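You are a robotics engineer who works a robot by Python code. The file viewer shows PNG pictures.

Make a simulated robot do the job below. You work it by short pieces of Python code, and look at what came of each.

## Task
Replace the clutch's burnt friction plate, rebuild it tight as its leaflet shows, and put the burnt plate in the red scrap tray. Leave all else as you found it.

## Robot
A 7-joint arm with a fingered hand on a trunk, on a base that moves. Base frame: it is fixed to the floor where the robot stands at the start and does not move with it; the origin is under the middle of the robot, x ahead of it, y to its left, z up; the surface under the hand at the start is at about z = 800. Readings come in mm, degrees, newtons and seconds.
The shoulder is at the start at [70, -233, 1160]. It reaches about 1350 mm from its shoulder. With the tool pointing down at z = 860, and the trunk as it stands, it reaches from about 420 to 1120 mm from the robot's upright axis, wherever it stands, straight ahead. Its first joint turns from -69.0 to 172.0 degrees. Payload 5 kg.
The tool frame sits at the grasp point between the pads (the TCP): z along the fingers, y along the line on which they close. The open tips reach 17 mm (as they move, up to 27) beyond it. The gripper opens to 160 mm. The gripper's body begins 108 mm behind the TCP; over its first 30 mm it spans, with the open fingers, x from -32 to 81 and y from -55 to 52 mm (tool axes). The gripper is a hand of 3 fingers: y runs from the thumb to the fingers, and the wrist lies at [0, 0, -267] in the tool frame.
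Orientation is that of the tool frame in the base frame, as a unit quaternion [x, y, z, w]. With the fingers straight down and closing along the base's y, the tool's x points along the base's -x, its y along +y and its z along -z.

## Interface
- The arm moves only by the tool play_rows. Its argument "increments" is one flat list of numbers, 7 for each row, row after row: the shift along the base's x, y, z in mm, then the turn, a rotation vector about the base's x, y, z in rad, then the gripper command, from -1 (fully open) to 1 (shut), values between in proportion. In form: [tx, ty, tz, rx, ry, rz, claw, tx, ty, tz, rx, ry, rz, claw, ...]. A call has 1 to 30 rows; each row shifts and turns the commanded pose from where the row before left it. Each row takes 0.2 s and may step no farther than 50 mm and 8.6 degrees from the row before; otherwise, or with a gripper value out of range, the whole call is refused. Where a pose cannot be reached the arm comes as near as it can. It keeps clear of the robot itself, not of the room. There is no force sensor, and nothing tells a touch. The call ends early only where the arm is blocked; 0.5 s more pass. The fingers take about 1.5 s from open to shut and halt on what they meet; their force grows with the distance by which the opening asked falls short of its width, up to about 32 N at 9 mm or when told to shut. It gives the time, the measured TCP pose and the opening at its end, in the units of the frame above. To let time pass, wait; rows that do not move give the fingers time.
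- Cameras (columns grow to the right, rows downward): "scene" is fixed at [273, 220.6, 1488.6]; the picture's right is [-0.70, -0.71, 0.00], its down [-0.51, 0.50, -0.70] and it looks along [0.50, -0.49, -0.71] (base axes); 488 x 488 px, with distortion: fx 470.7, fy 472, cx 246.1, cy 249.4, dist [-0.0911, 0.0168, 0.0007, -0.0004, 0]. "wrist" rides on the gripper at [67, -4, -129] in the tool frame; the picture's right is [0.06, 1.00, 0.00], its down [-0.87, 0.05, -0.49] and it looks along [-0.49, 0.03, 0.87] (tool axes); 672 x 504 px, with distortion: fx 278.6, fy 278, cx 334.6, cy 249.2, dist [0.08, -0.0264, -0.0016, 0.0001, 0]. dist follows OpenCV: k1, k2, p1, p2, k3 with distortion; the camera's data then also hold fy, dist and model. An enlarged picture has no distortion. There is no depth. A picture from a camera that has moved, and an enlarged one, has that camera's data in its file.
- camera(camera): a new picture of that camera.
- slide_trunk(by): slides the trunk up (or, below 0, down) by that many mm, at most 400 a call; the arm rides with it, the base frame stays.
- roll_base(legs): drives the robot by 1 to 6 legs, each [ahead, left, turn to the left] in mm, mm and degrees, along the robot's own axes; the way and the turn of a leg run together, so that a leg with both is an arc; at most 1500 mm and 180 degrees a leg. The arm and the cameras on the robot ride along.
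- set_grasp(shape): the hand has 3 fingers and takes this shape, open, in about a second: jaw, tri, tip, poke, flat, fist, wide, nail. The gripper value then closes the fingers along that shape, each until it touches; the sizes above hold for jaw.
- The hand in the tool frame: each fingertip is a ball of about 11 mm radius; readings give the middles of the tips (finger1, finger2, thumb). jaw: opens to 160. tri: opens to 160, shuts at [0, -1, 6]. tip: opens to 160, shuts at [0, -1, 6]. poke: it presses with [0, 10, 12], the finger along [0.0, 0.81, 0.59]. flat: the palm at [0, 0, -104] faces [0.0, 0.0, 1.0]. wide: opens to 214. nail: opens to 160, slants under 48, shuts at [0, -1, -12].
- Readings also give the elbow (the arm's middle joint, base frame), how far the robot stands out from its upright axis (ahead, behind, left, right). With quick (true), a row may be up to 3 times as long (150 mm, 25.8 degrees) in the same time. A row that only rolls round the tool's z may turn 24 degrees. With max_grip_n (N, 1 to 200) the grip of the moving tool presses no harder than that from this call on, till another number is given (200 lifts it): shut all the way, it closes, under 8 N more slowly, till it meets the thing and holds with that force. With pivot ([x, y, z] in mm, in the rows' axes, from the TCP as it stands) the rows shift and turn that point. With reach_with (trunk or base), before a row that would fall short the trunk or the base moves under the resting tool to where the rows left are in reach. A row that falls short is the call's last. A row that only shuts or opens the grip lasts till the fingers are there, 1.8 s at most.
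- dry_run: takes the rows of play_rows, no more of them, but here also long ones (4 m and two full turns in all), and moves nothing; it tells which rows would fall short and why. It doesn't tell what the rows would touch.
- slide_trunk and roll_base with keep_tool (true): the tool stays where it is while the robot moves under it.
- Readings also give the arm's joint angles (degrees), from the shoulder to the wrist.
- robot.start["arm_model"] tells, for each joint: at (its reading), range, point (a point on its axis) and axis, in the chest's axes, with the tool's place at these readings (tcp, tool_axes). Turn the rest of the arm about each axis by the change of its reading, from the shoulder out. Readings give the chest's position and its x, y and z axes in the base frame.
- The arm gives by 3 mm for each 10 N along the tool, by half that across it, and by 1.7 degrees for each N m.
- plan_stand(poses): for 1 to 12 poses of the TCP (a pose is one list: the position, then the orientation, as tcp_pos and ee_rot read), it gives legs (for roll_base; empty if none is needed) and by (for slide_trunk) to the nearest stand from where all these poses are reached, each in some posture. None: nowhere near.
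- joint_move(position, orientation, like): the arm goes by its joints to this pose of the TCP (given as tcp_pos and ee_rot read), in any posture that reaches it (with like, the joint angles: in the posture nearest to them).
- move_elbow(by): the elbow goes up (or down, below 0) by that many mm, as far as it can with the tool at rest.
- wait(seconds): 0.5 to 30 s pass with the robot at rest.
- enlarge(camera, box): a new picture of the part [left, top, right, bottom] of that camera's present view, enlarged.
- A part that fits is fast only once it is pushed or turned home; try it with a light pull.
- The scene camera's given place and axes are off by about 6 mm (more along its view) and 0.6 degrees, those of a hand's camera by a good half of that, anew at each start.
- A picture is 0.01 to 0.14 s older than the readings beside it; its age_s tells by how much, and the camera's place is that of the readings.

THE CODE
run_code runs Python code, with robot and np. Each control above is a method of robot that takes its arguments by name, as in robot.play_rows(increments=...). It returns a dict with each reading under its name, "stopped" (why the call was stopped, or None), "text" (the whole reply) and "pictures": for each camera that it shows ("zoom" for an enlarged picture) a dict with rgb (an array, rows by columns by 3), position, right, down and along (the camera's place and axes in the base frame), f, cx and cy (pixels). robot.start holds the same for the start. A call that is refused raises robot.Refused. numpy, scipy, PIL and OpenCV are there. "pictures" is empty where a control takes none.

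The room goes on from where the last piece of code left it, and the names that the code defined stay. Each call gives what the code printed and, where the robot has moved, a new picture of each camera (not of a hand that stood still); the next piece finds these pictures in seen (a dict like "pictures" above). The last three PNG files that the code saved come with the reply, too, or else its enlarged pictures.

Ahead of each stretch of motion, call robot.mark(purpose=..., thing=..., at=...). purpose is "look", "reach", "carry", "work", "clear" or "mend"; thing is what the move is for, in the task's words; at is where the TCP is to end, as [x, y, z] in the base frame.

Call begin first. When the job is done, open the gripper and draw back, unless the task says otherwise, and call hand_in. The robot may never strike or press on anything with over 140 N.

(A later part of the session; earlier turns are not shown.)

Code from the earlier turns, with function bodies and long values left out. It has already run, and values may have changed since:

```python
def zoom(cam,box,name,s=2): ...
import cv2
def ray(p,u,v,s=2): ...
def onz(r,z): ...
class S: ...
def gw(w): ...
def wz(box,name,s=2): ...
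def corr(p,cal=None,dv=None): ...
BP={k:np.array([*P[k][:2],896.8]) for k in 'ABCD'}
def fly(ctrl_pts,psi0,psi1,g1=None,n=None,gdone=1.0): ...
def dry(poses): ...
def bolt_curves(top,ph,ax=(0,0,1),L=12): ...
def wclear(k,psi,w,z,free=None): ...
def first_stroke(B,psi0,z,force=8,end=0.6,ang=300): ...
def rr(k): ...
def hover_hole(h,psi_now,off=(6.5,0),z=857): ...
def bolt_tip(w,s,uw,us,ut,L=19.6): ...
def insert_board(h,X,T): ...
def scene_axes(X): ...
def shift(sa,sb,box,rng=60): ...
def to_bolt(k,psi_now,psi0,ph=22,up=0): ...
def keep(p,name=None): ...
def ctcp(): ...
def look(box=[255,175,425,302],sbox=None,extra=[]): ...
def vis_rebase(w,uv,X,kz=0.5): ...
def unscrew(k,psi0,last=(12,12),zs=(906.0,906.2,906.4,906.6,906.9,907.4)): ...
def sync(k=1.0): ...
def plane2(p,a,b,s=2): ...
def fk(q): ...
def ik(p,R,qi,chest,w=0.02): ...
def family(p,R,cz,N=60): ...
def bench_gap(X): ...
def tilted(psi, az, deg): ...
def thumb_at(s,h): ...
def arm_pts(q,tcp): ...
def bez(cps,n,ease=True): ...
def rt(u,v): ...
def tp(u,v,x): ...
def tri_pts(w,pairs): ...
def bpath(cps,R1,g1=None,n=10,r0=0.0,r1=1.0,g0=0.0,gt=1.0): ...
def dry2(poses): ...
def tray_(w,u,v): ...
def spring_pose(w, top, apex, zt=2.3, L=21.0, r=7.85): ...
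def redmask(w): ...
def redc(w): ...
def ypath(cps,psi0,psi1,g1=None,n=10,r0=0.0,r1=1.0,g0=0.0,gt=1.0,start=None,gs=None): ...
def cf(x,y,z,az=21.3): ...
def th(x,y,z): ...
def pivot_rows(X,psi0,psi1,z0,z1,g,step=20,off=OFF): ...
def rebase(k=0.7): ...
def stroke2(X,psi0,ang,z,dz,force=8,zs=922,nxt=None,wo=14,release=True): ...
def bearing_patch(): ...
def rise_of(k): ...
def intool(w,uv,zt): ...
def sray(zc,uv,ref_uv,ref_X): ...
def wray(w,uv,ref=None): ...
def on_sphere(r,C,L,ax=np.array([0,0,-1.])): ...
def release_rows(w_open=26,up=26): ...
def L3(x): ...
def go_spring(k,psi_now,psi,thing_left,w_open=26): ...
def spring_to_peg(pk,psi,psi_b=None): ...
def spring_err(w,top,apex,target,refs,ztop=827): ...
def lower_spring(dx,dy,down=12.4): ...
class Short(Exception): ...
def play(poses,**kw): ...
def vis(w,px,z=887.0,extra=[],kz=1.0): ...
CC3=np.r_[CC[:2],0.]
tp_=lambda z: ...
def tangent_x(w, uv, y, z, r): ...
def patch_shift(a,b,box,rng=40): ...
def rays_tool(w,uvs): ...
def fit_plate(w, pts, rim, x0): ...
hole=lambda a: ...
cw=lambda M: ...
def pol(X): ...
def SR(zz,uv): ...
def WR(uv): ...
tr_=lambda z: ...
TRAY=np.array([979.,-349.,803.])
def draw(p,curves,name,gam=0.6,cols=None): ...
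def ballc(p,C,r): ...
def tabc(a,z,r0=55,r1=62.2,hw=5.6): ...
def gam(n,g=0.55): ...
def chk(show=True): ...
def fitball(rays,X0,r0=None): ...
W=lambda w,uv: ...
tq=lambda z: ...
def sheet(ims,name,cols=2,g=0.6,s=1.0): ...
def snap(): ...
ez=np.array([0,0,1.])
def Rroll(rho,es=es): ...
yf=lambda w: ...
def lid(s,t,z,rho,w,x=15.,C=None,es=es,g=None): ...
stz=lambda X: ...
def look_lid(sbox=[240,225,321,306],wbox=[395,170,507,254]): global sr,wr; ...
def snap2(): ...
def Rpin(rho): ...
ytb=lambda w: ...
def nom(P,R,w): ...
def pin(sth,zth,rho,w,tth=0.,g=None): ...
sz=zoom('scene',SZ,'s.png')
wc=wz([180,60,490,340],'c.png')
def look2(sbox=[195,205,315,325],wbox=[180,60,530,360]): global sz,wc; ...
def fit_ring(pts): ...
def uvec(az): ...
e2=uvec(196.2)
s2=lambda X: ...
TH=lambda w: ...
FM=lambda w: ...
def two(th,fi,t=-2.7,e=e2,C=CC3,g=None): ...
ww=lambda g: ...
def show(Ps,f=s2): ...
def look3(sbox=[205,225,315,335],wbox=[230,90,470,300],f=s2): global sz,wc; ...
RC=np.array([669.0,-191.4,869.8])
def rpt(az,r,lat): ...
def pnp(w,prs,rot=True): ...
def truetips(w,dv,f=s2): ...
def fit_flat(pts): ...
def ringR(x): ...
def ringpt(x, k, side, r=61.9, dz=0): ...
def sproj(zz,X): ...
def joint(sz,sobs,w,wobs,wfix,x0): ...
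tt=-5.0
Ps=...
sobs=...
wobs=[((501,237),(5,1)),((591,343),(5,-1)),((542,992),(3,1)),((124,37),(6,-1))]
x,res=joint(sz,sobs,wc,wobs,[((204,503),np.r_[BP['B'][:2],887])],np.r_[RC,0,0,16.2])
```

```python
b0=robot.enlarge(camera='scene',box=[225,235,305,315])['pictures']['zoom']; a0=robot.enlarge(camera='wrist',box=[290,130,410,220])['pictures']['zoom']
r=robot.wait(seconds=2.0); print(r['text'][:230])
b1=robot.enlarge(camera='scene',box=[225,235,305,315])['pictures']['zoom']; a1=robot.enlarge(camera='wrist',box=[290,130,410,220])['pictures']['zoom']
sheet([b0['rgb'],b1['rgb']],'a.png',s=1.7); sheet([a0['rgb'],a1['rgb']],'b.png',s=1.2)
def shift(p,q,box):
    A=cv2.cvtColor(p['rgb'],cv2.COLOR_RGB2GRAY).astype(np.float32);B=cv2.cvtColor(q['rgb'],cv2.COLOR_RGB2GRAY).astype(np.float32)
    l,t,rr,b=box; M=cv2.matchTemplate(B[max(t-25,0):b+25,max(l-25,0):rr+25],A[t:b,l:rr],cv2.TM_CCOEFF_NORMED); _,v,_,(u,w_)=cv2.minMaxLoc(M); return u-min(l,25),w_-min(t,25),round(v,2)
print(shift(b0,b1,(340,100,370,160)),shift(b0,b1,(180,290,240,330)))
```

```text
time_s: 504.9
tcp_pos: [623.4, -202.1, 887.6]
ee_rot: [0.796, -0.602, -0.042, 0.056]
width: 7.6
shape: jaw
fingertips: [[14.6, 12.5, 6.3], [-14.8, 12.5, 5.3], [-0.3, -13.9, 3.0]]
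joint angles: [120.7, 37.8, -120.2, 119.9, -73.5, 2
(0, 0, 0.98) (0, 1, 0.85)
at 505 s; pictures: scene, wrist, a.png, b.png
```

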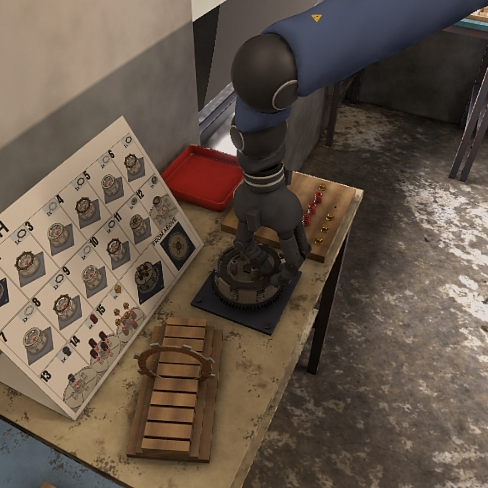

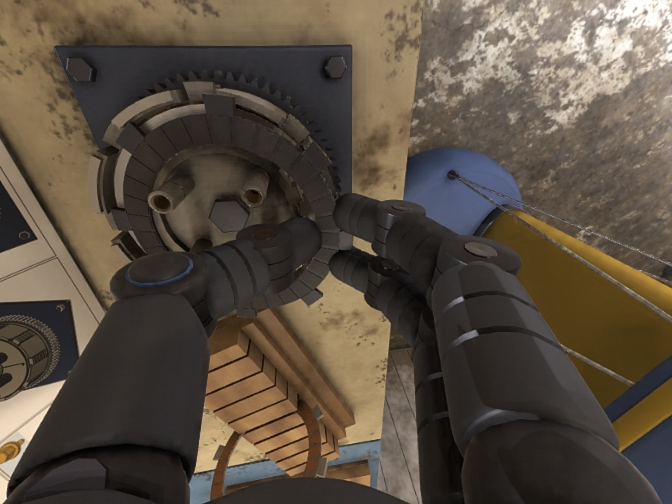

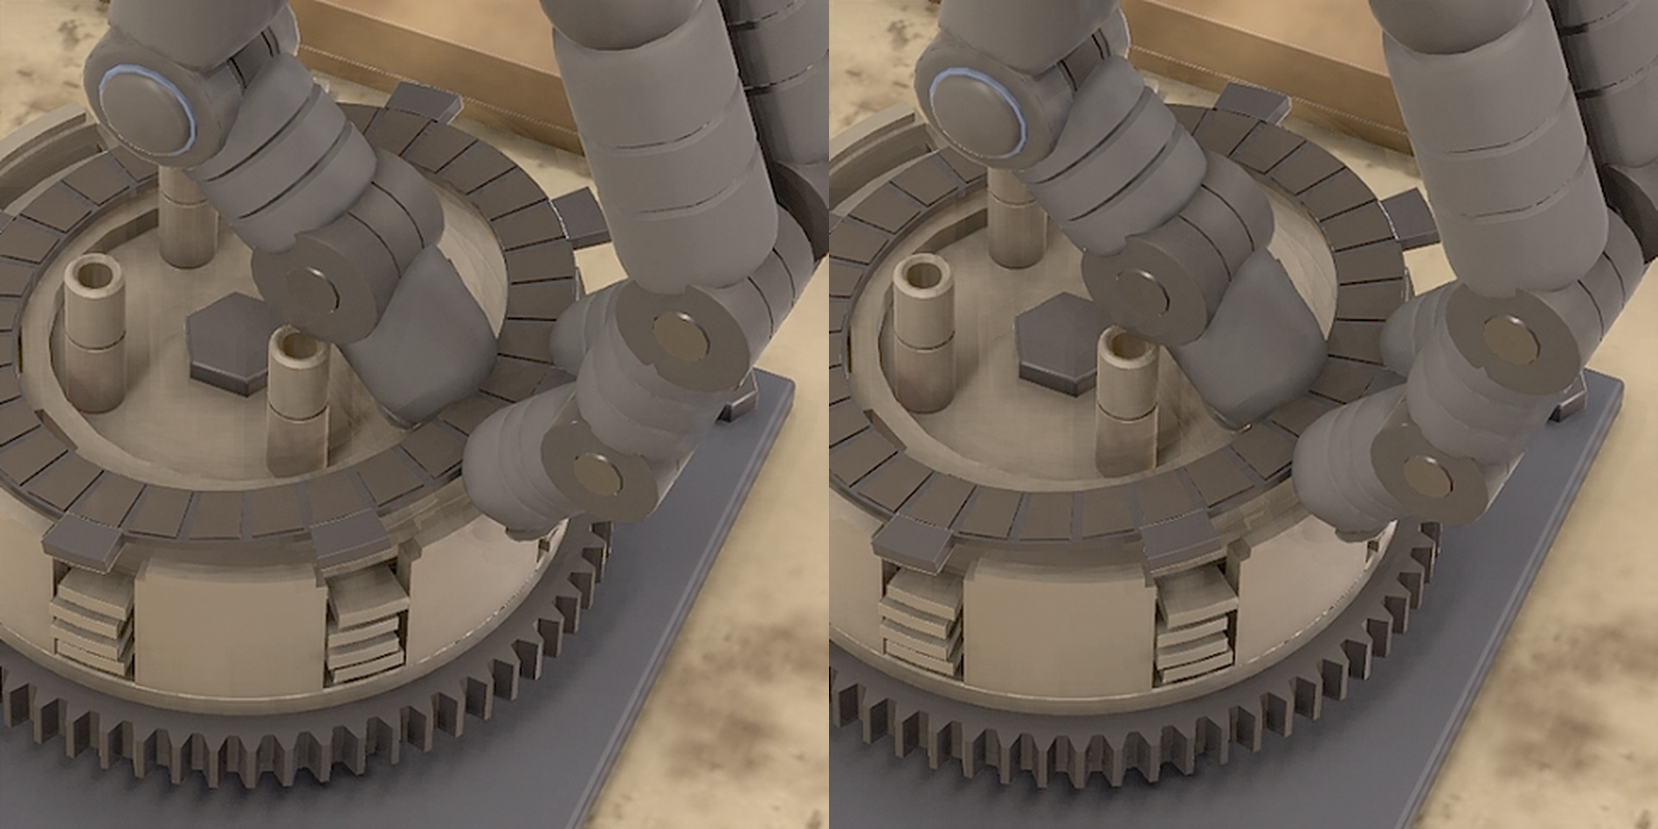

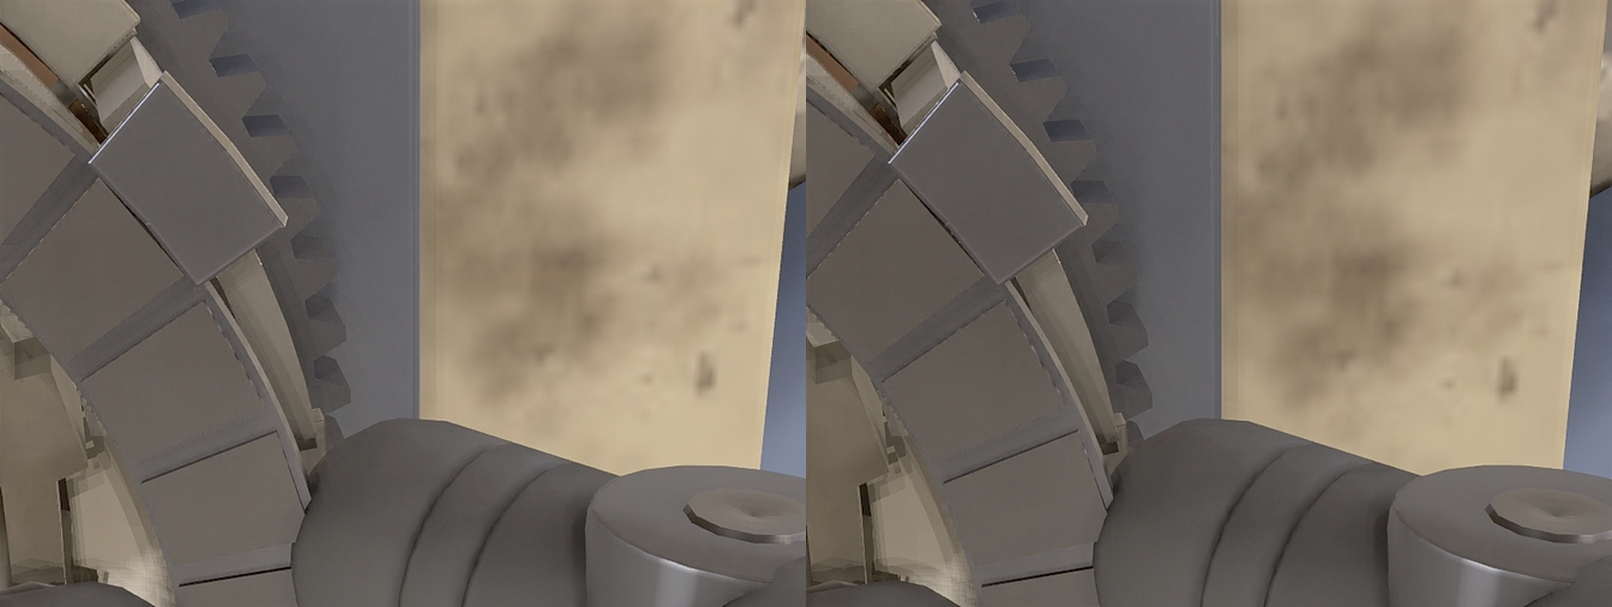

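```python
p0=S.p.copy(); Rb=S.R; gb=S.g
robot.mark(purpose='carry',thing='burnt friction plate',at=list(map(float,p0+[0,0,14])))
r=play([(p0+[0,0,z],Rb,gb) for z in (3,8,14)],max_grip_n=8)
look3(sbox=[205,215,315,325],wbox=[130,70,430,330])
```

```text
t 505.9 tcp [625.1, -201.5, 900.3] err [-0.5   0.09 -1.12] rot err [-0.18 -0.03 -0.29] w 7.6 stop None
   tips [[15.5, 10.4, 5.7], [-15.2, 10.5, 6.0], [0.3, -16.2, 3.5]] j [121.6, 37.8, -119.6, 119.7, -74.3, 23.6, -28.9]
[array([ 62.9,  10.2, 896.2]), array([ 62.9, -20.5, 895.8]), array([ 36.1,  -4.8, 894.6])]
at 506 s; pictures: scene, wrist, s.png, c.png
```

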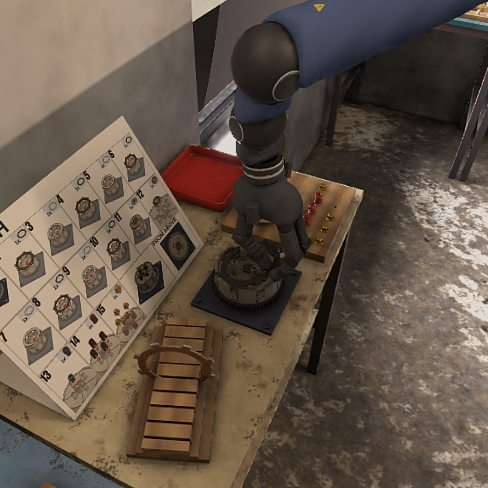

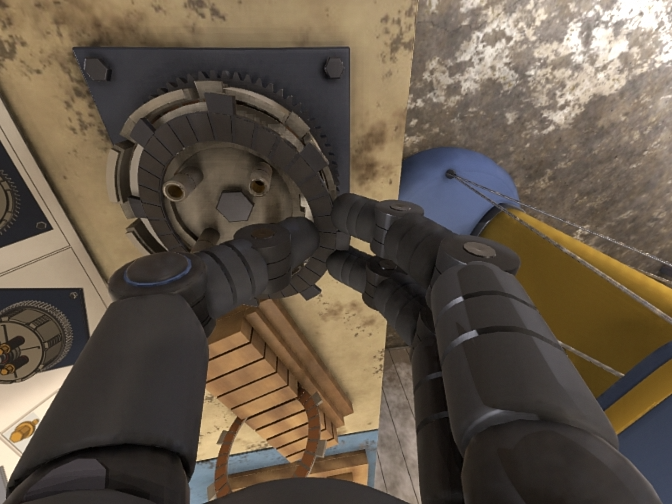

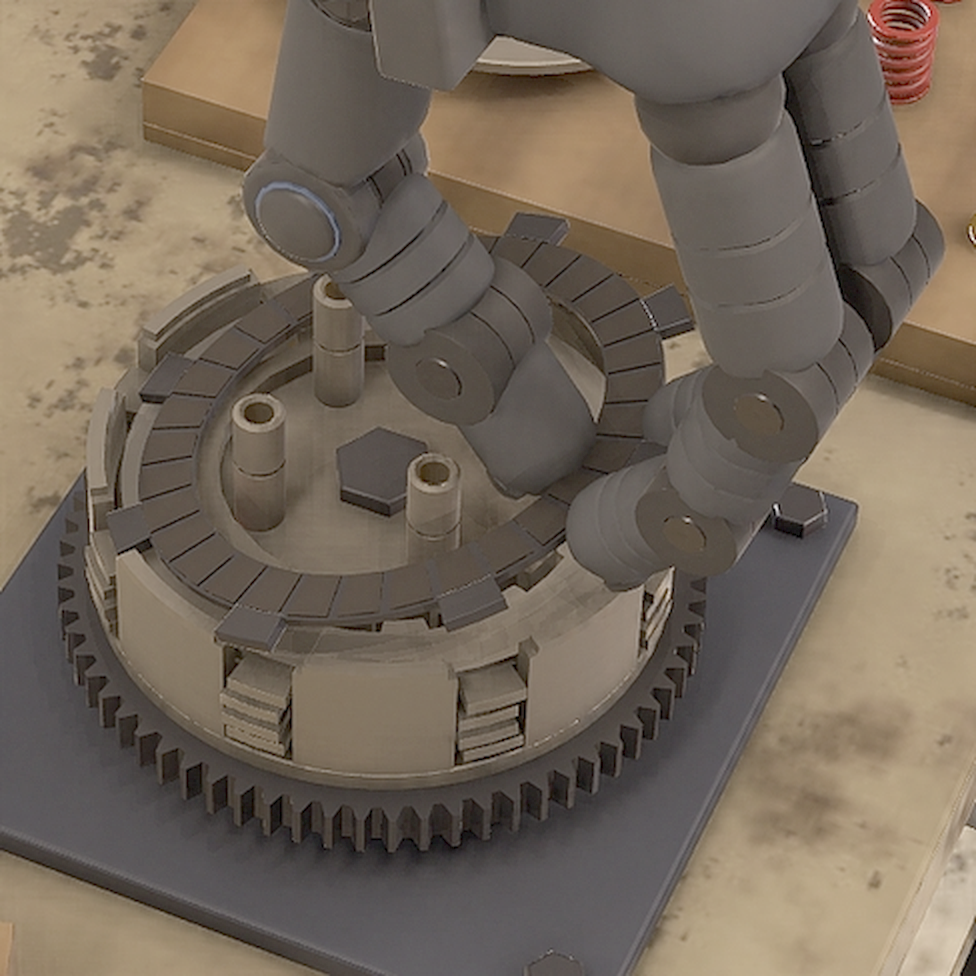

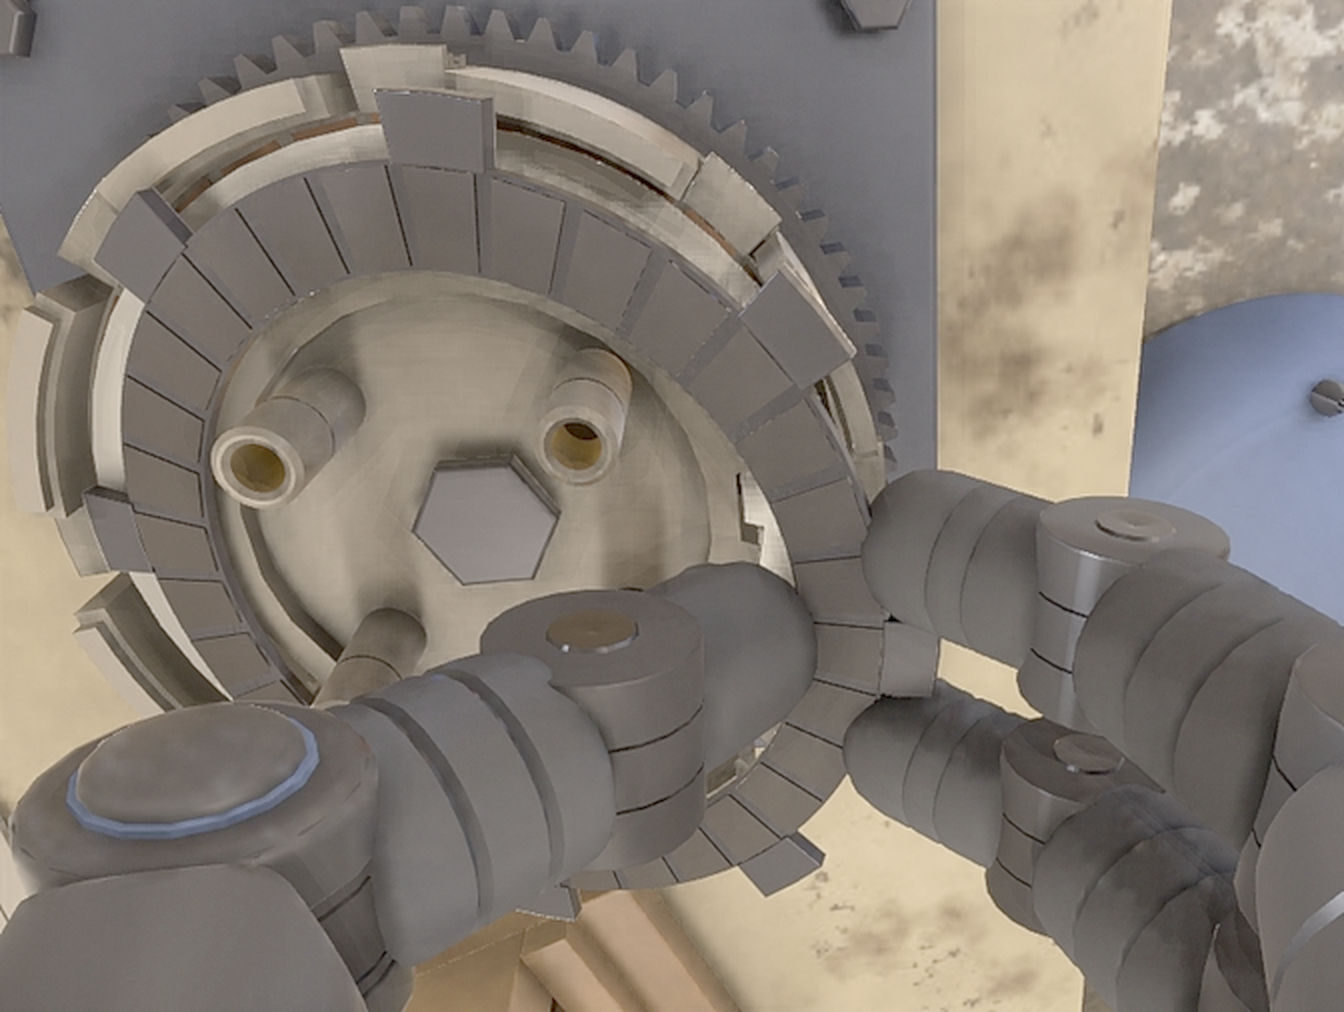

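```python
PC=np.array([0,-0.5,5.5])
def arc(phi,rho,r,g,hs=-55.,hz=860.,t=-5.0,e=e2,C=CC3,ds=-0.9):
    R=Rroll(rho,e); a=np.radians(phi); X=np.r_[C[:2],0]+(hs+r*np.cos(a)+ds)*e+t*np.cross(ez,e)+(hz+r*np.sin(a))*ez
    return (X-R.apply(PC),R,g)
print(s2(S.p+S.R.apply(PC)), s2(arc(19.6,-4,109.6,1)[0]+arc(19.6,-4,109.6,1)[1].apply(PC)))
Ps=[arc(23,1,109.3,gb),arc(28,8,108.5,gb),arc(33,15,107,1.),arc(38.5,22.5,105,1.),arc(44,30,102,1.),arc(49.5,36,98,1.),arc(55,40,95,1.)]
Ps2=[arc(62,43,93.5,1.),arc(70,45,93,1.),arc(78,45,93,1.),arc(86,45,93,1.),arc(92,45,93,1.)]
show(Ps+Ps2); dry(Ps+Ps2)
robot.mark(purpose='work',thing='burnt friction plate',at=list(map(float,Ps[-1][0])))
r=play(Ps,max_grip_n=8)
look3(sbox=[200,190,330,320],wbox=[200,110,470,330])
```

```text
[ 51.5  -5.  895.9] [ 47.3  -5.  896.8]
[ 631.3 -199.9  908.2] w4.1 th [ 31.1  -5.  903.4] fi [ 58.3  -5.  902. ]
[ 635.3 -198.8  916.3] w4.1 th [ 26.5  -5.  913.3] fi [ 53.3  -5.  908.6]
[ 640.5 -197.3  923.5] w0.0 th [ 22.9  -5.  921.7] fi [ 44.8  -5.  914.8]
[ 647.1 -195.3  930.3] w0.0 th [ 15.8  -5.  930.2] fi [ 36.7  -5.  920.5]
[ 655.  -193.1  935.4] w0.0 th [  7.8  -5.  937. ] fi [ 27.2  -5.  924.7]
[ 663.9 -190.5  938.7] w0.0 th [ -1.3  -5.  941.7] fi [ 16.8  -5.  927.4]
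[ 672.4 -188.   941.7] w0.0 th [ -9.9  -5.  945.6] fi [  7.1  -5.  930. ]
[ 682.4 -185.1  946.2] w0.0 th [-20.1  -5.  950.8] fi [ -3.9  -5.  934.3]
[ 693.9 -181.8  950.9] w0.0 th [-31.9  -5.  955.9] fi [-16.3  -5.  938.9]
[ 705.8 -178.3  954.5] w0.0 th [-44.3  -5.  959.5] fi [-28.8  -5.  942.5]
[ 718.2 -174.7  956.3] w0.0 th [-57.2  -5.  961.3] fi [-41.6  -5.  944.3]
[ 727.5 -172.   956.5] w0.0 th [-66.9  -5.  961.4] fi [-51.4  -5.  944.5]
every row is in reach
fingertips at the last pose, as now bent (base frame): [[728.0, -188.0, 944.0], [720.0, -159.0, 944.0], [740.0, -168.0, 964.0]]
Traceback (most recent call last):
  File "code201", line 10, in <module>
    r=play(Ps,max_grip_n=8)
  File "code132", line 7, in play
    r=_play0(poses[i:i+30],**kw)
  File "code29", line 10, in play
    r=robot.play_rows(increments=rows,**kw)
Refused: row 1 steps farther than a row can; nothing moved
at 506 s; pictures: scene, wrist
```

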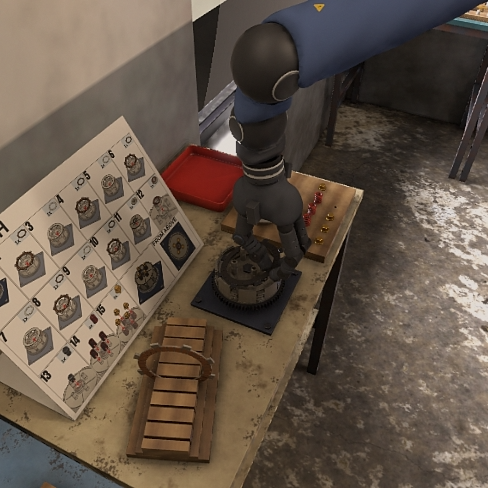

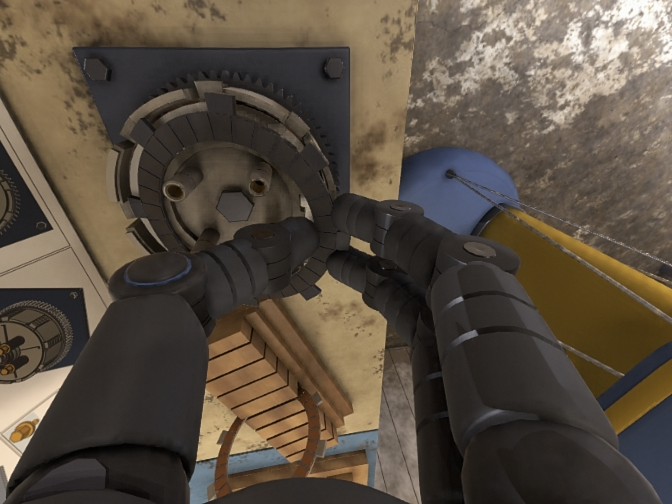

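```python
Ps=[arc(22,-2.5,110.5,gb),arc(26.5,5,109.3,gb),arc(31.5,13,107.5,1.),arc(37,21,105.5,1.),arc(43,29,102,1.),arc(49,36,98,1.),arc(55,40,95,1.)]
r=play(Ps,max_grip_n=8)
look3(sbox=[200,190,330,320],wbox=[200,110,470,330])
```

```text
t 507.8 tcp [672.2, -187.0, 941.6] err [-0.2   1.   -0.11] rot err [ 0.21  0.03 -0.38] w 0.0 stop None
   tips [[14.4, 6.0, 5.1], [-15.0, 5.5, 4.8], [-0.3, -8.9, 3.5]] j [122.5, 52.2, -117.8, 140.9, -59.9, -26.5, -22.3]
[array([  3.8,   8.3, 933.8]), array([  3.4, -21. , 934.4]), array([ -6.6,  -6.2, 944.6])]
at 508 s; pictures: scene, wrist, s.png, c.png
```

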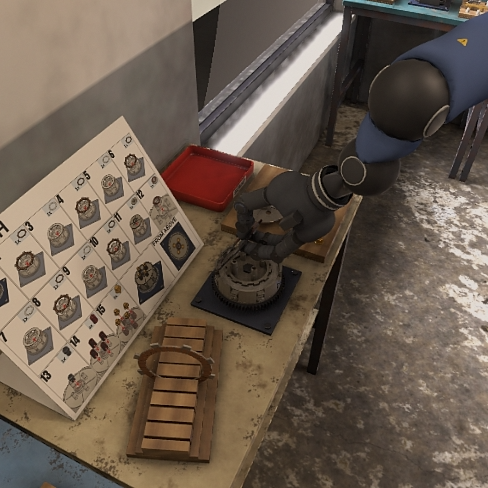

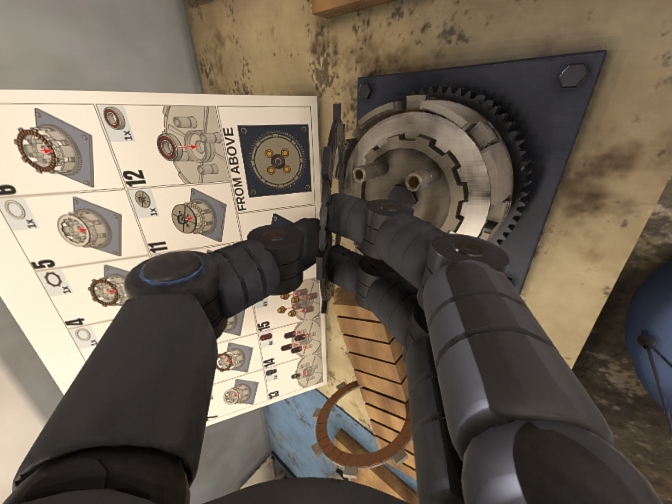

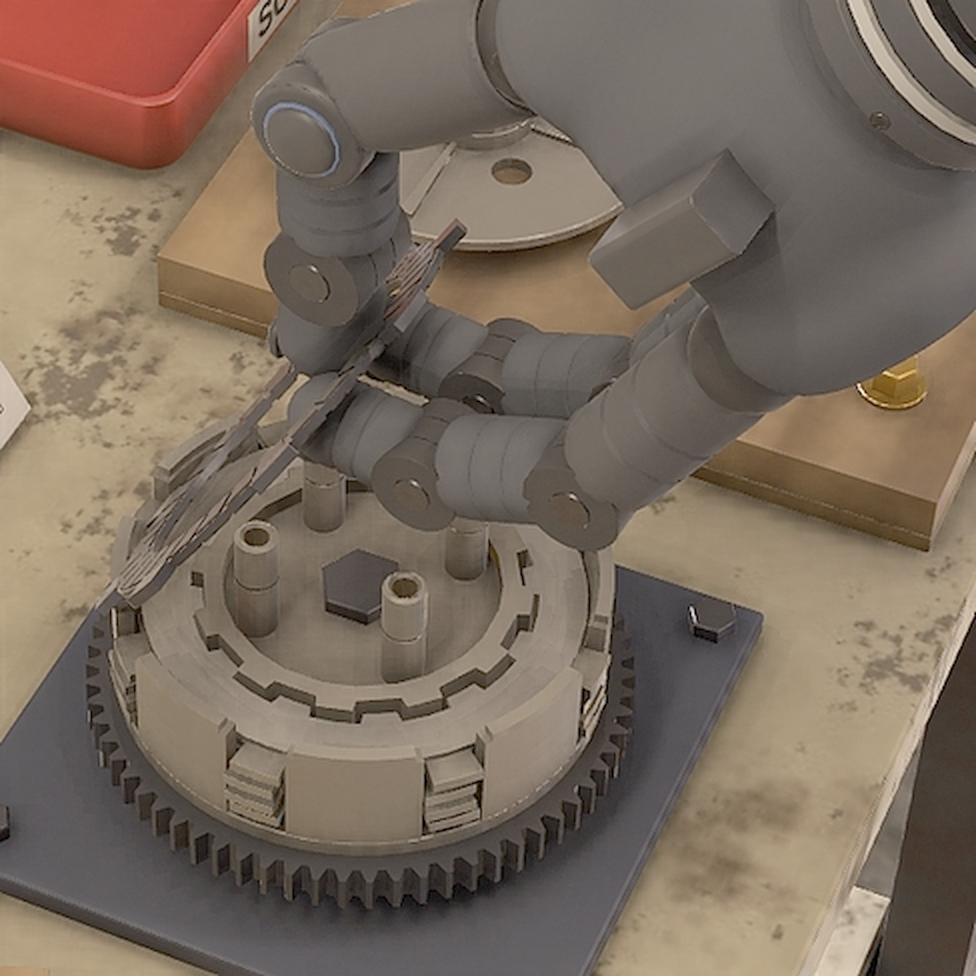

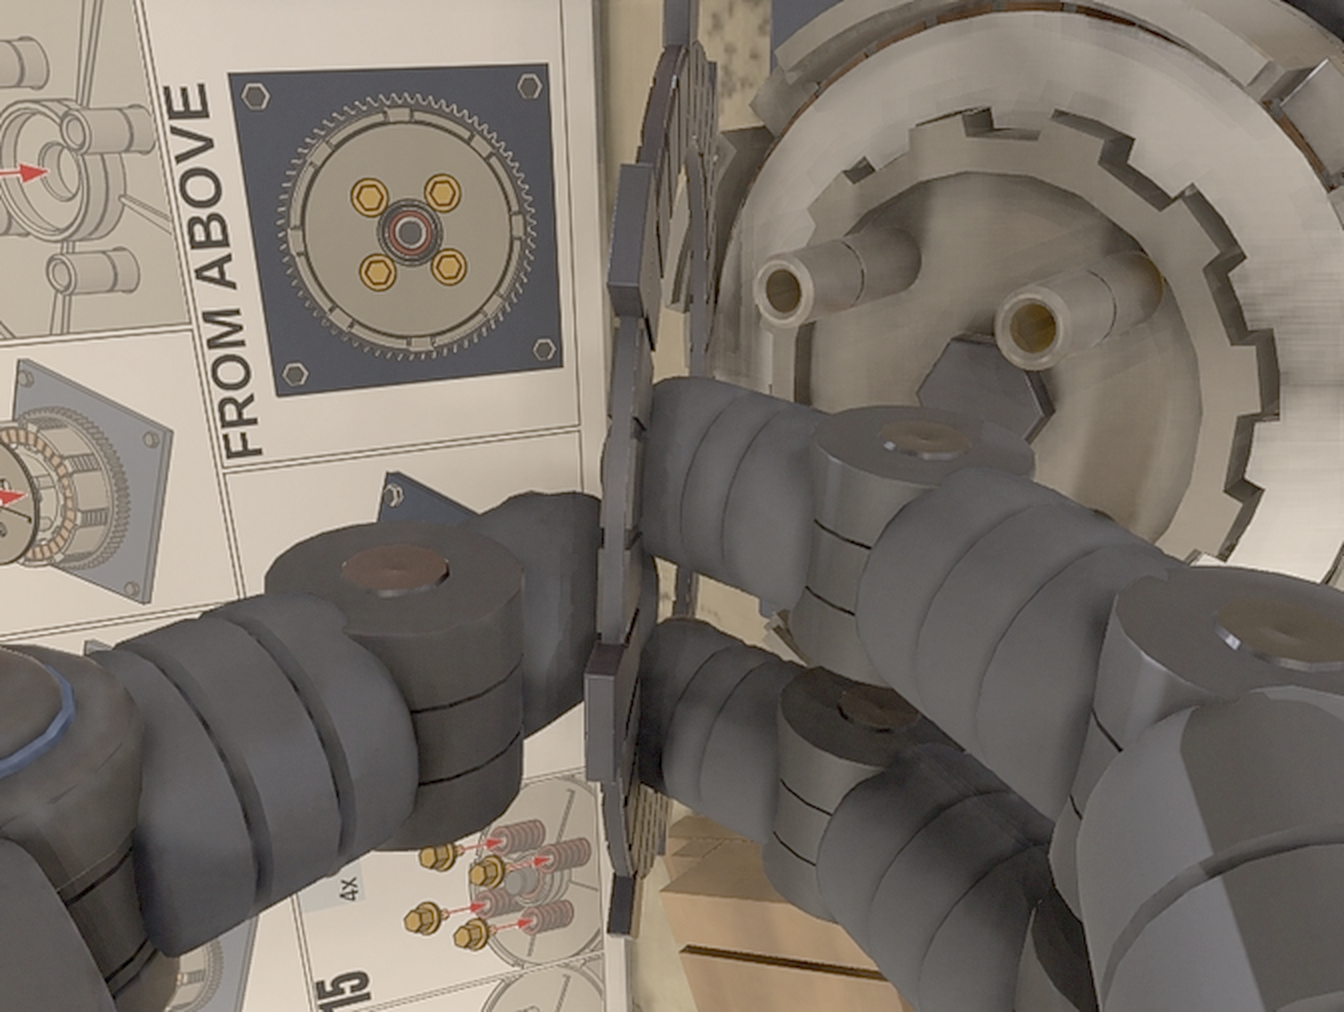

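```python
Ps=[arc(59,40,98,1.),arc(65,38,104,1.),arc(71,35,113,1.),arc(75,32,124,1.)]
show(Ps)
robot.mark(purpose='carry',thing='burnt friction plate',at=list(map(float,Ps[-1][0])))
r=play(Ps,max_grip_n=8)
look3(sbox=[180,160,330,310],wbox=[200,80,470,340])
tz=zoom('scene',[155,135,265,225],'t.png')
```

```text
[ 676.3 -186.9  947.9] w0.0 th [-13.9  -5.  951.8] fi [  3.1  -5.  936.2]
[ 682.6 -185.   958.3] w0.0 th [-20.7  -5.  961.7] fi [ -3.2  -5.  946.8]
[ 689.7 -183.   971.1] w0.0 th [-28.2  -5.  973.8] fi [-10.   -5.  959.8]
[ 694.5 -181.6  984.2] w0.0 th [-33.3  -5.  986.3] fi [-14.3  -5.  973.3]
t 509.0 tcp [692.8, -182.3, 982.8] err [-1.66 -0.71 -1.37] rot err [ 0.25 -0.05 -0.23] w 0.0 stop None
   tips [[15.3, 3.9, 4.8], [-15.1, 1.9, 3.7], [-0.5, -6.0, 3.1]] j [126.2, 49.1, -114.6, 134.1, -64.1, -10.6, -22.8]
[array([-17.9,  10.5, 976.6]), array([-19.1, -19.9, 978.7]), array([-25.4,  -5.3, 983.4])]
at 509 s; pictures: scene, wrist, s.png, c.png, t.png
```

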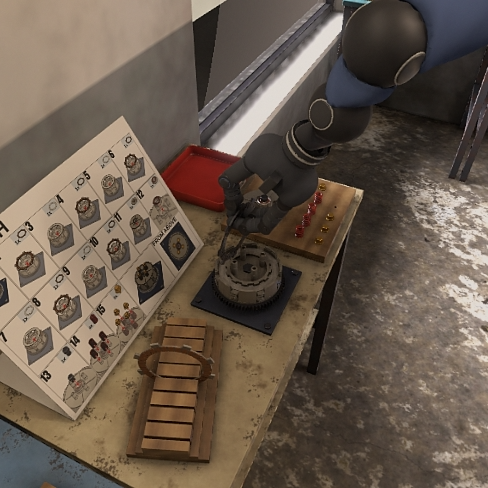

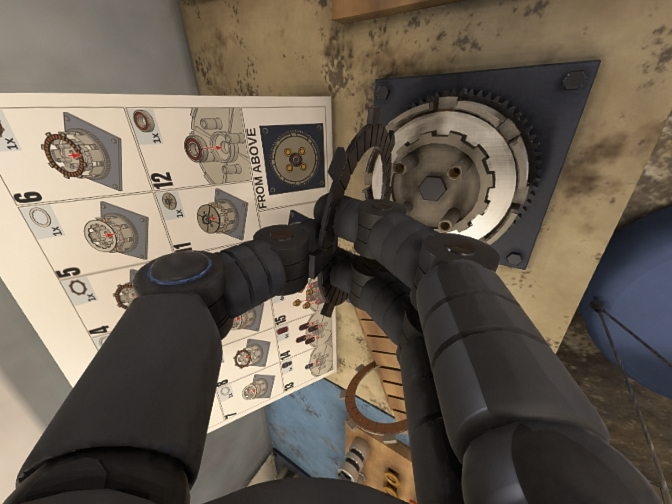

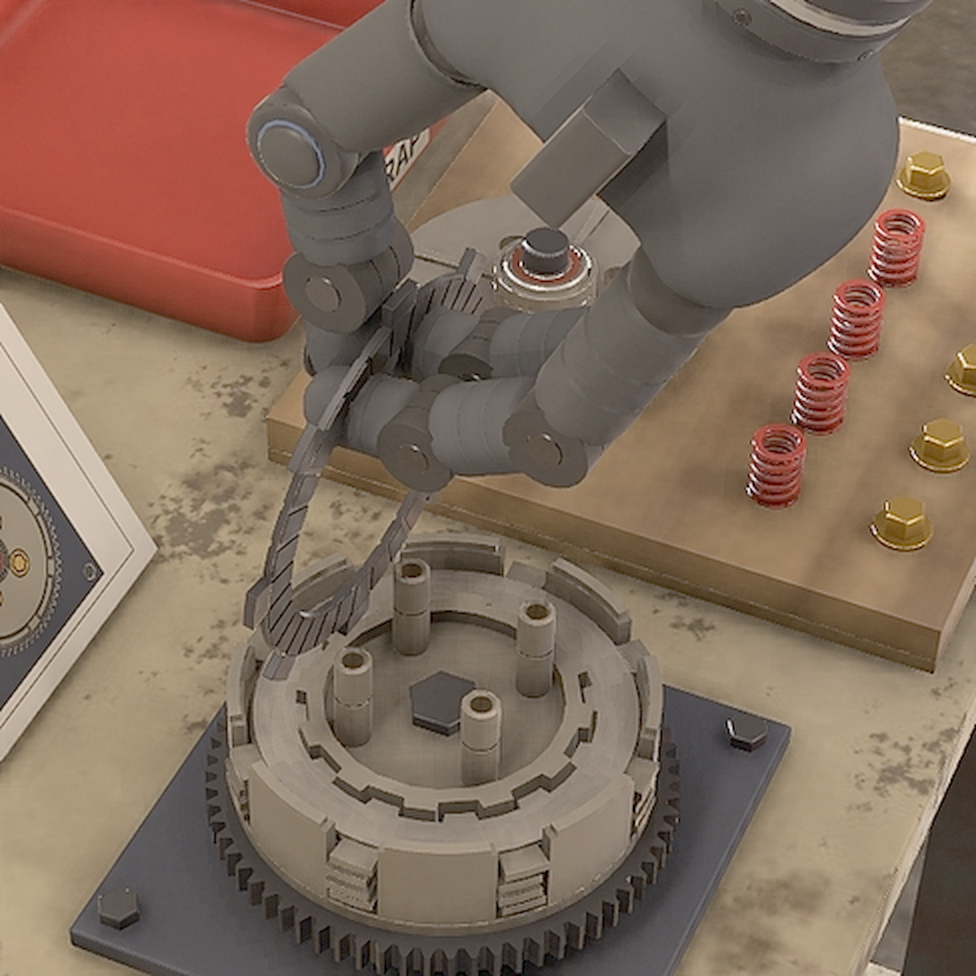

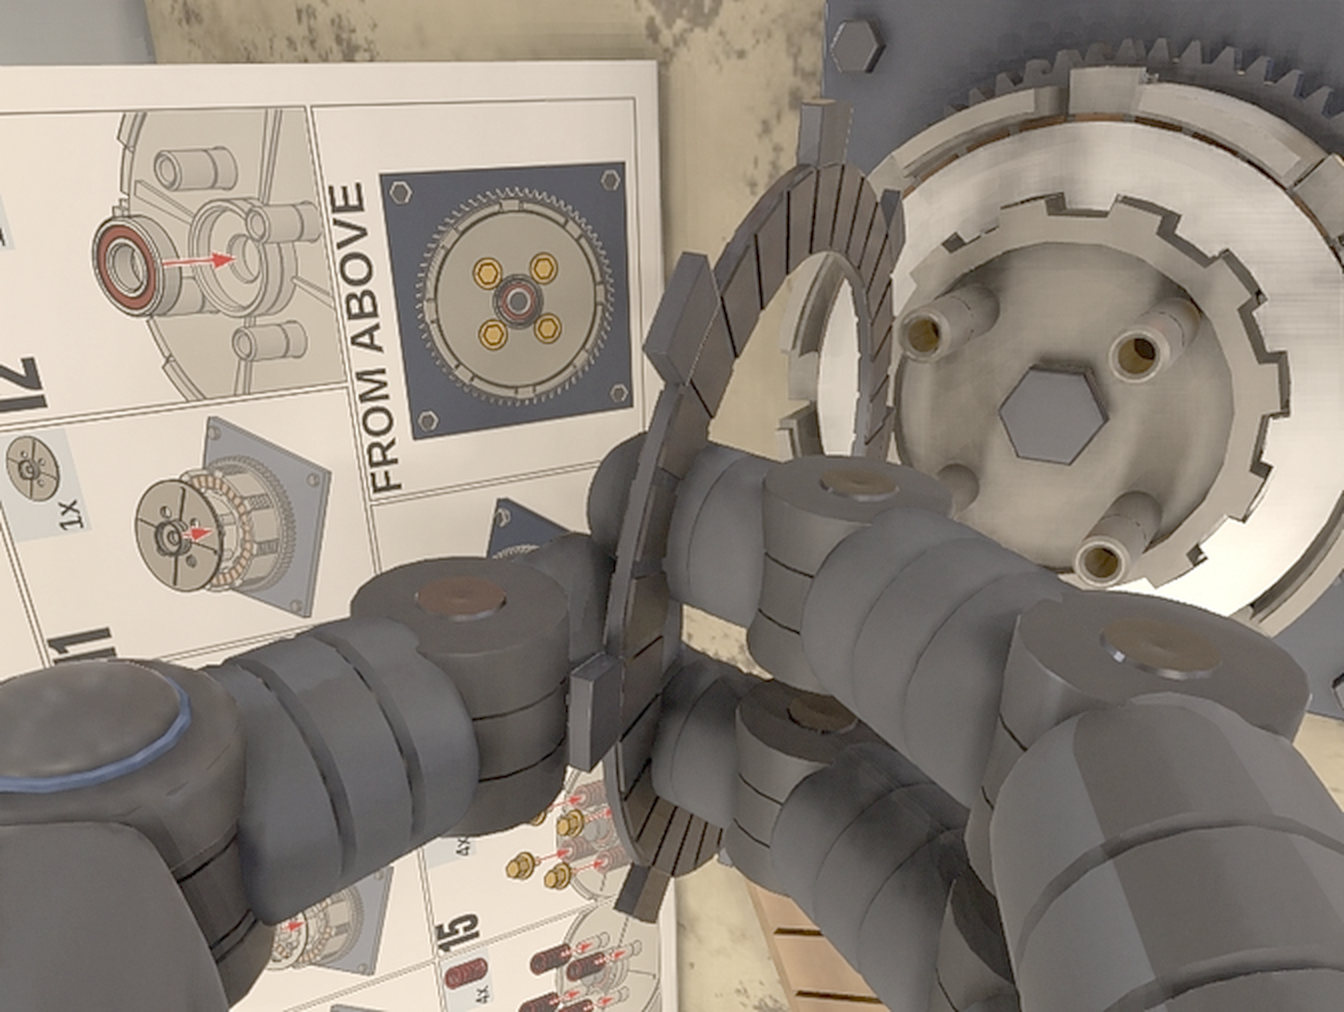

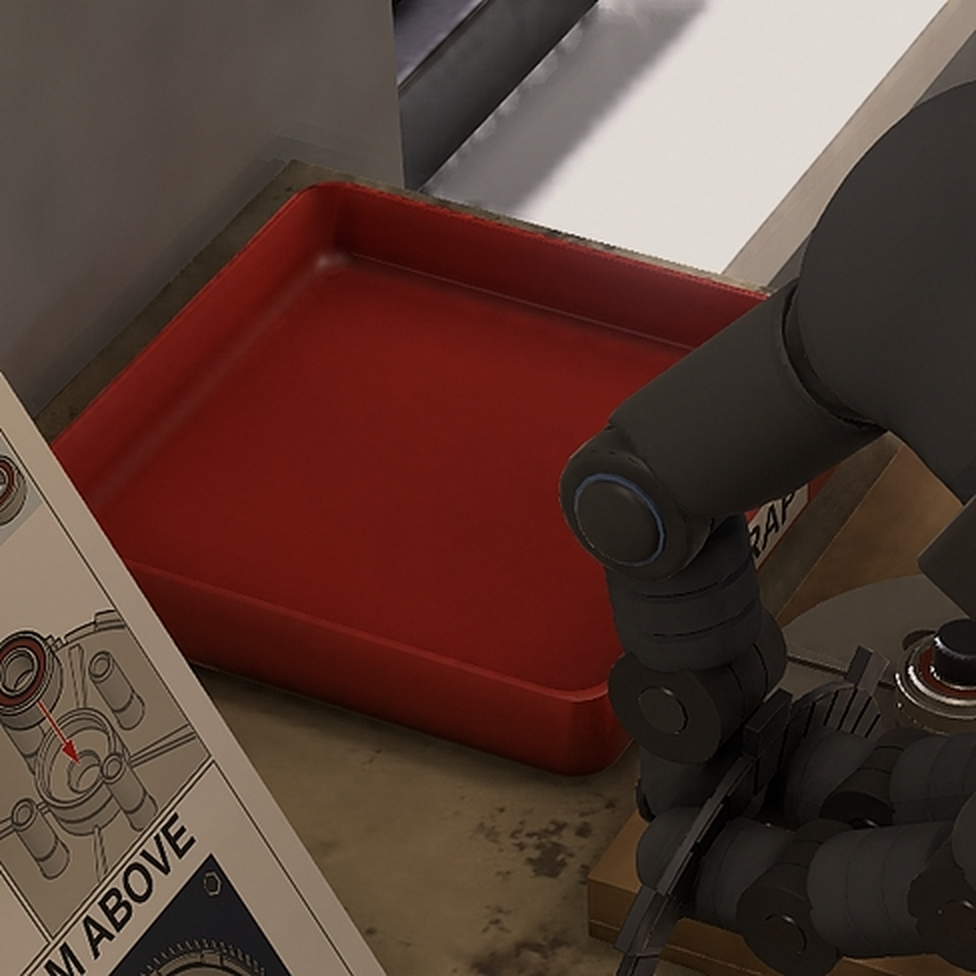

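```python
E1=uvec(21.2); E2=uvec(111.2)
nd=lambda X: np.round([X@E1,X@E2,X[2]],1)
tzc=corr(tz)
for z in (822,826,830):
    print(z,[nd(onz(ray(tzc,*u),z)) for u in [(60,440),(290,198),(360,183),(770,293),(140,568),(540,692),(620,680),(800,480)]])
print('base',[nd(onz(ray(tzc,*u),800)) for u in [(200,668),(540,770),(620,755)]],'wall',[nd(onz(ray(tzc,*u),800)) for u in [(40,415),(290,162)]],'floor',[nd(onz(ray(tzc,*u),803)) for u in [(120,470),(310,280),(360,272),(670,358)]])
print(nd(TRAY),nd(CC3))
sf=robot.camera(camera='scene')['pictures']['scene']; sfc=corr(sf)
print('leaflet corner',nd(onz(ray(sfc,203,245,1),800)),nd(onz(ray(sfc,75,420,1),800)))
```

```text
822 [array([ 885.4, -643.4,  822. ]), array([ 886.8, -771.8,  822. ]), array([ 872.2, -787.2,  822. ]), array([ 740.8, -786.5,  822. ]), array([ 837.3, -604.4,  822. ]), array([ 720.2, -603. ,  822. ]), array([ 704. , -615.6,  822. ]), array([ 697.3, -710.7,  822. ])]
826 [array([ 882.1, -638.9,  826. ]), array([ 883.5, -766.5,  826. ]), array([ 869. , -781.8,  826. ]), array([ 738.4, -781.1,  826. ]), array([ 834.2, -600.1,  826. ]), array([ 717.9, -598.7,  826. ]), array([ 701.8, -611.3,  826. ]), array([ 695.1, -705.8,  826. ])]
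830 [array([ 878.7, -634.4,  830. ]), array([ 880.1, -761.2,  830. ]), array([ 865.7, -776.4,  830. ]), array([ 735.9, -775.8,  830. ]), array([ 831.2, -595.9,  830. ]), array([ 715.5, -594.5,  830. ]), array([ 699.6, -607. ,  830. ]), array([ 692.9, -700.9,  830. ])]
base [array([ 818.1, -597.9,  800. ]), array([ 719. , -598.7,  800. ]), array([ 703.1, -612.5,  800. ])] wall [array([ 914.9, -675.8,  800. ]), array([ 914.7, -817.8,  800. ])] floor [array([ 879. , -659.8,  803. ]), array([ 876.4, -761.8,  803. ]), array([ 865.2, -771.5,  803. ]), array([ 764.8, -770.7,  803. ])]
[ 786.5 -679.4  803. ] [ 561.  -423.6    0. ]
leaflet corner [ 694.8 -493.1  800. ] [695.7 -72.6 800. ]
at 509 s; pictures: none, as the robot has not moved
```

```python
TC=790.5*E1-690*E2; e3=-E1
tarc=lambda phi,rho,r,g,hs=-76.: arc(phi,rho,r,g,hs=hs,hz=803.,t=0.,e=e3,C=TC,ds=0)
def tpose(s,z,rho,g):
    R=Rroll(rho,e3); return (TC+s*e3+z*ez-R.apply(PC),R,g)
s3=lambda X: np.round([(X-TC)@e3,(X-TC)@np.cross(ez,e3),X[2]],1)
hv=tpose(-58,940,28,1.)
p0=S.p.copy()
cps=[p0+[0,-5,55],(p0+hv[0])/2+[-10,-45,80],hv[0]+[-10,0,75],hv[0]]
try:
    Ps=bpath(cps,hv[1],1.,14)
    show(Ps,nd); dry(Ps)
except Exception as e: print(e)
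```

```text
[ 695.8 -183.2  992. ] w0.0 th [ 595.2 -423.5  994.1] fi [ 576.3 -421.9  981.1]
[ 701.9 -188.4 1001.7] w0.0 th [ 599.1 -430.5 1003.7] fi [ 580.1 -429.   990.8]
[ 715.9 -198.4 1011.6] w0.0 th [ 608.5 -444.8 1013.5] fi [ 589.4 -443.5 1000.7]
[ 739.5 -213.8 1020.1] w0.0 th [ 624.9 -467.6 1022. ] fi [ 605.8 -466.3 1009.3]
[ 772.7 -233.5 1026.1] w0.0 th [ 648.8 -497.9 1027.9] fi [ 629.6 -496.8 1015.3]
[ 814.  -255.6 1028.5] w0.0 th [ 679.3 -533.3 1030.2] fi [ 660.  -532.4 1017.7]
[ 859.9 -277.7 1026.9] w0.0 th [ 714.1 -570.4 1028.6] fi [ 694.7 -569.6 1016.2]
[ 906.3 -297.5 1021.2] w0.0 th [ 750.3 -605.6 1022.8] fi [ 730.8 -604.9 1010.6]
[ 948.9 -313.4 1011.7] w0.0 th [ 784.3 -635.8 1013.2] fi [ 764.7 -635.2 1001.1]
[ 984.3 -324.9  999.1] w0.0 th [ 813.1 -659.1 1000.5] fi [ 793.5 -658.7  988.5]
[1010.4 -332.1  984.5] w0.0 th [ 834.8 -675.1  985.9] fi [ 815.1 -674.9  973.9]
[1026.7 -335.8  969.3] w0.0 th [ 848.8 -684.5  970.6] fi [ 829.  -684.3  958.8]
[1035.  -337.3  955.4] w0.0 th [ 855.9 -688.8  956.7] fi [ 836.1 -688.7  944.9]
[1037.8 -337.6  944.6] w0.0 th [ 858.4 -690.   945.8] fi [ 838.6 -690.   934.2]
every row is in reach
fingertips at the last pose, as now bent (base frame): [[1042.0, -352.0, 938.0], [1032.0, -324.0, 939.0], [1043.0, -335.0, 944.0]]
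at 509 s; pictures: scene, wrist
```

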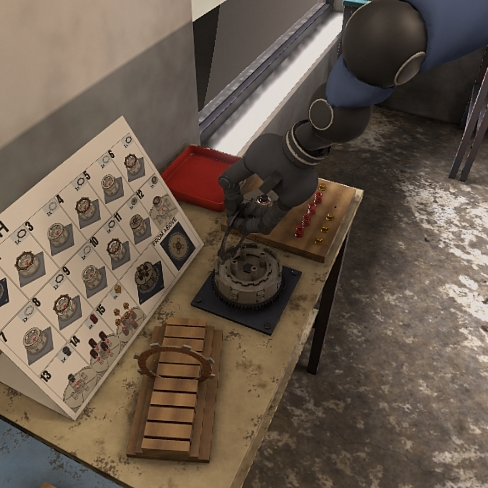

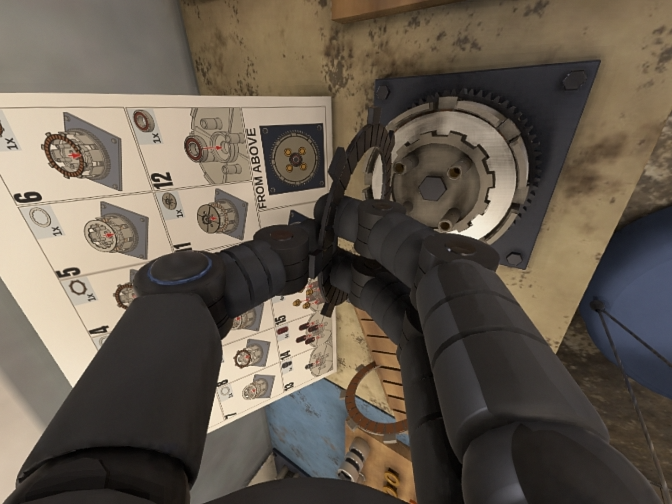

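```python
robot.mark(purpose='carry',thing='burnt friction plate',at=list(map(float,hv[0])))
r=play(Ps,max_grip_n=8)
look3(sbox=[130,90,270,230],wbox=[200,40,560,380],f=s3)
```

```text
Traceback (most recent call last):
  File "code206", line 2, in <module>
    r=play(Ps,max_grip_n=8)
  File "code132", line 7, in play
    r=_play0(poses[i:i+30],**kw)
  File "code29", line 10, in play
    r=robot.play_rows(increments=rows,**kw)
Refused: row 7 steps farther than a row can; nothing moved
at 509 s; pictures: scene, wrist
```

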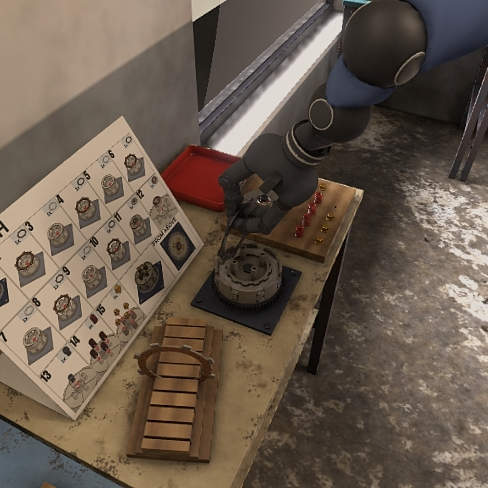

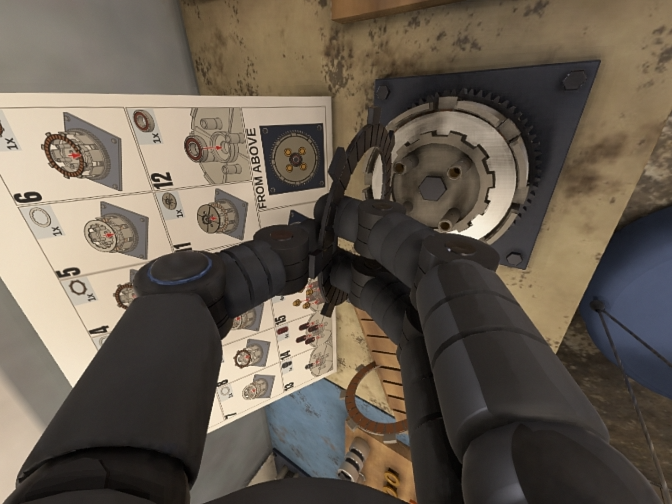

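```python
Ps=bpath(cps,hv[1],1.,15)
r=play(Ps,max_grip_n=8)
look3(sbox=[130,90,270,230],wbox=[200,40,560,380],f=s3)
```

```text
t 512.6 tcp [1036.3, -337.2, 942.8] err [-1.48  0.36 -1.82] rot err [-0.02 -0.34  0.04] w 0.0 stop None
   tips [[15.3, 3.9, 4.8], [-14.7, 3.1, 3.7], [0.1, -4.2, 3.1]] j [113.6, 41.1, -119.8, 79.7, -52.0, 10.1, -68.1]
[array([-52.6,  14.4, 936.8]), array([-52.7, -15.6, 938. ]), array([-58.9,  -0.8, 942.1])]
at 513 s; pictures: scene, wrist, s.png, c.png
```

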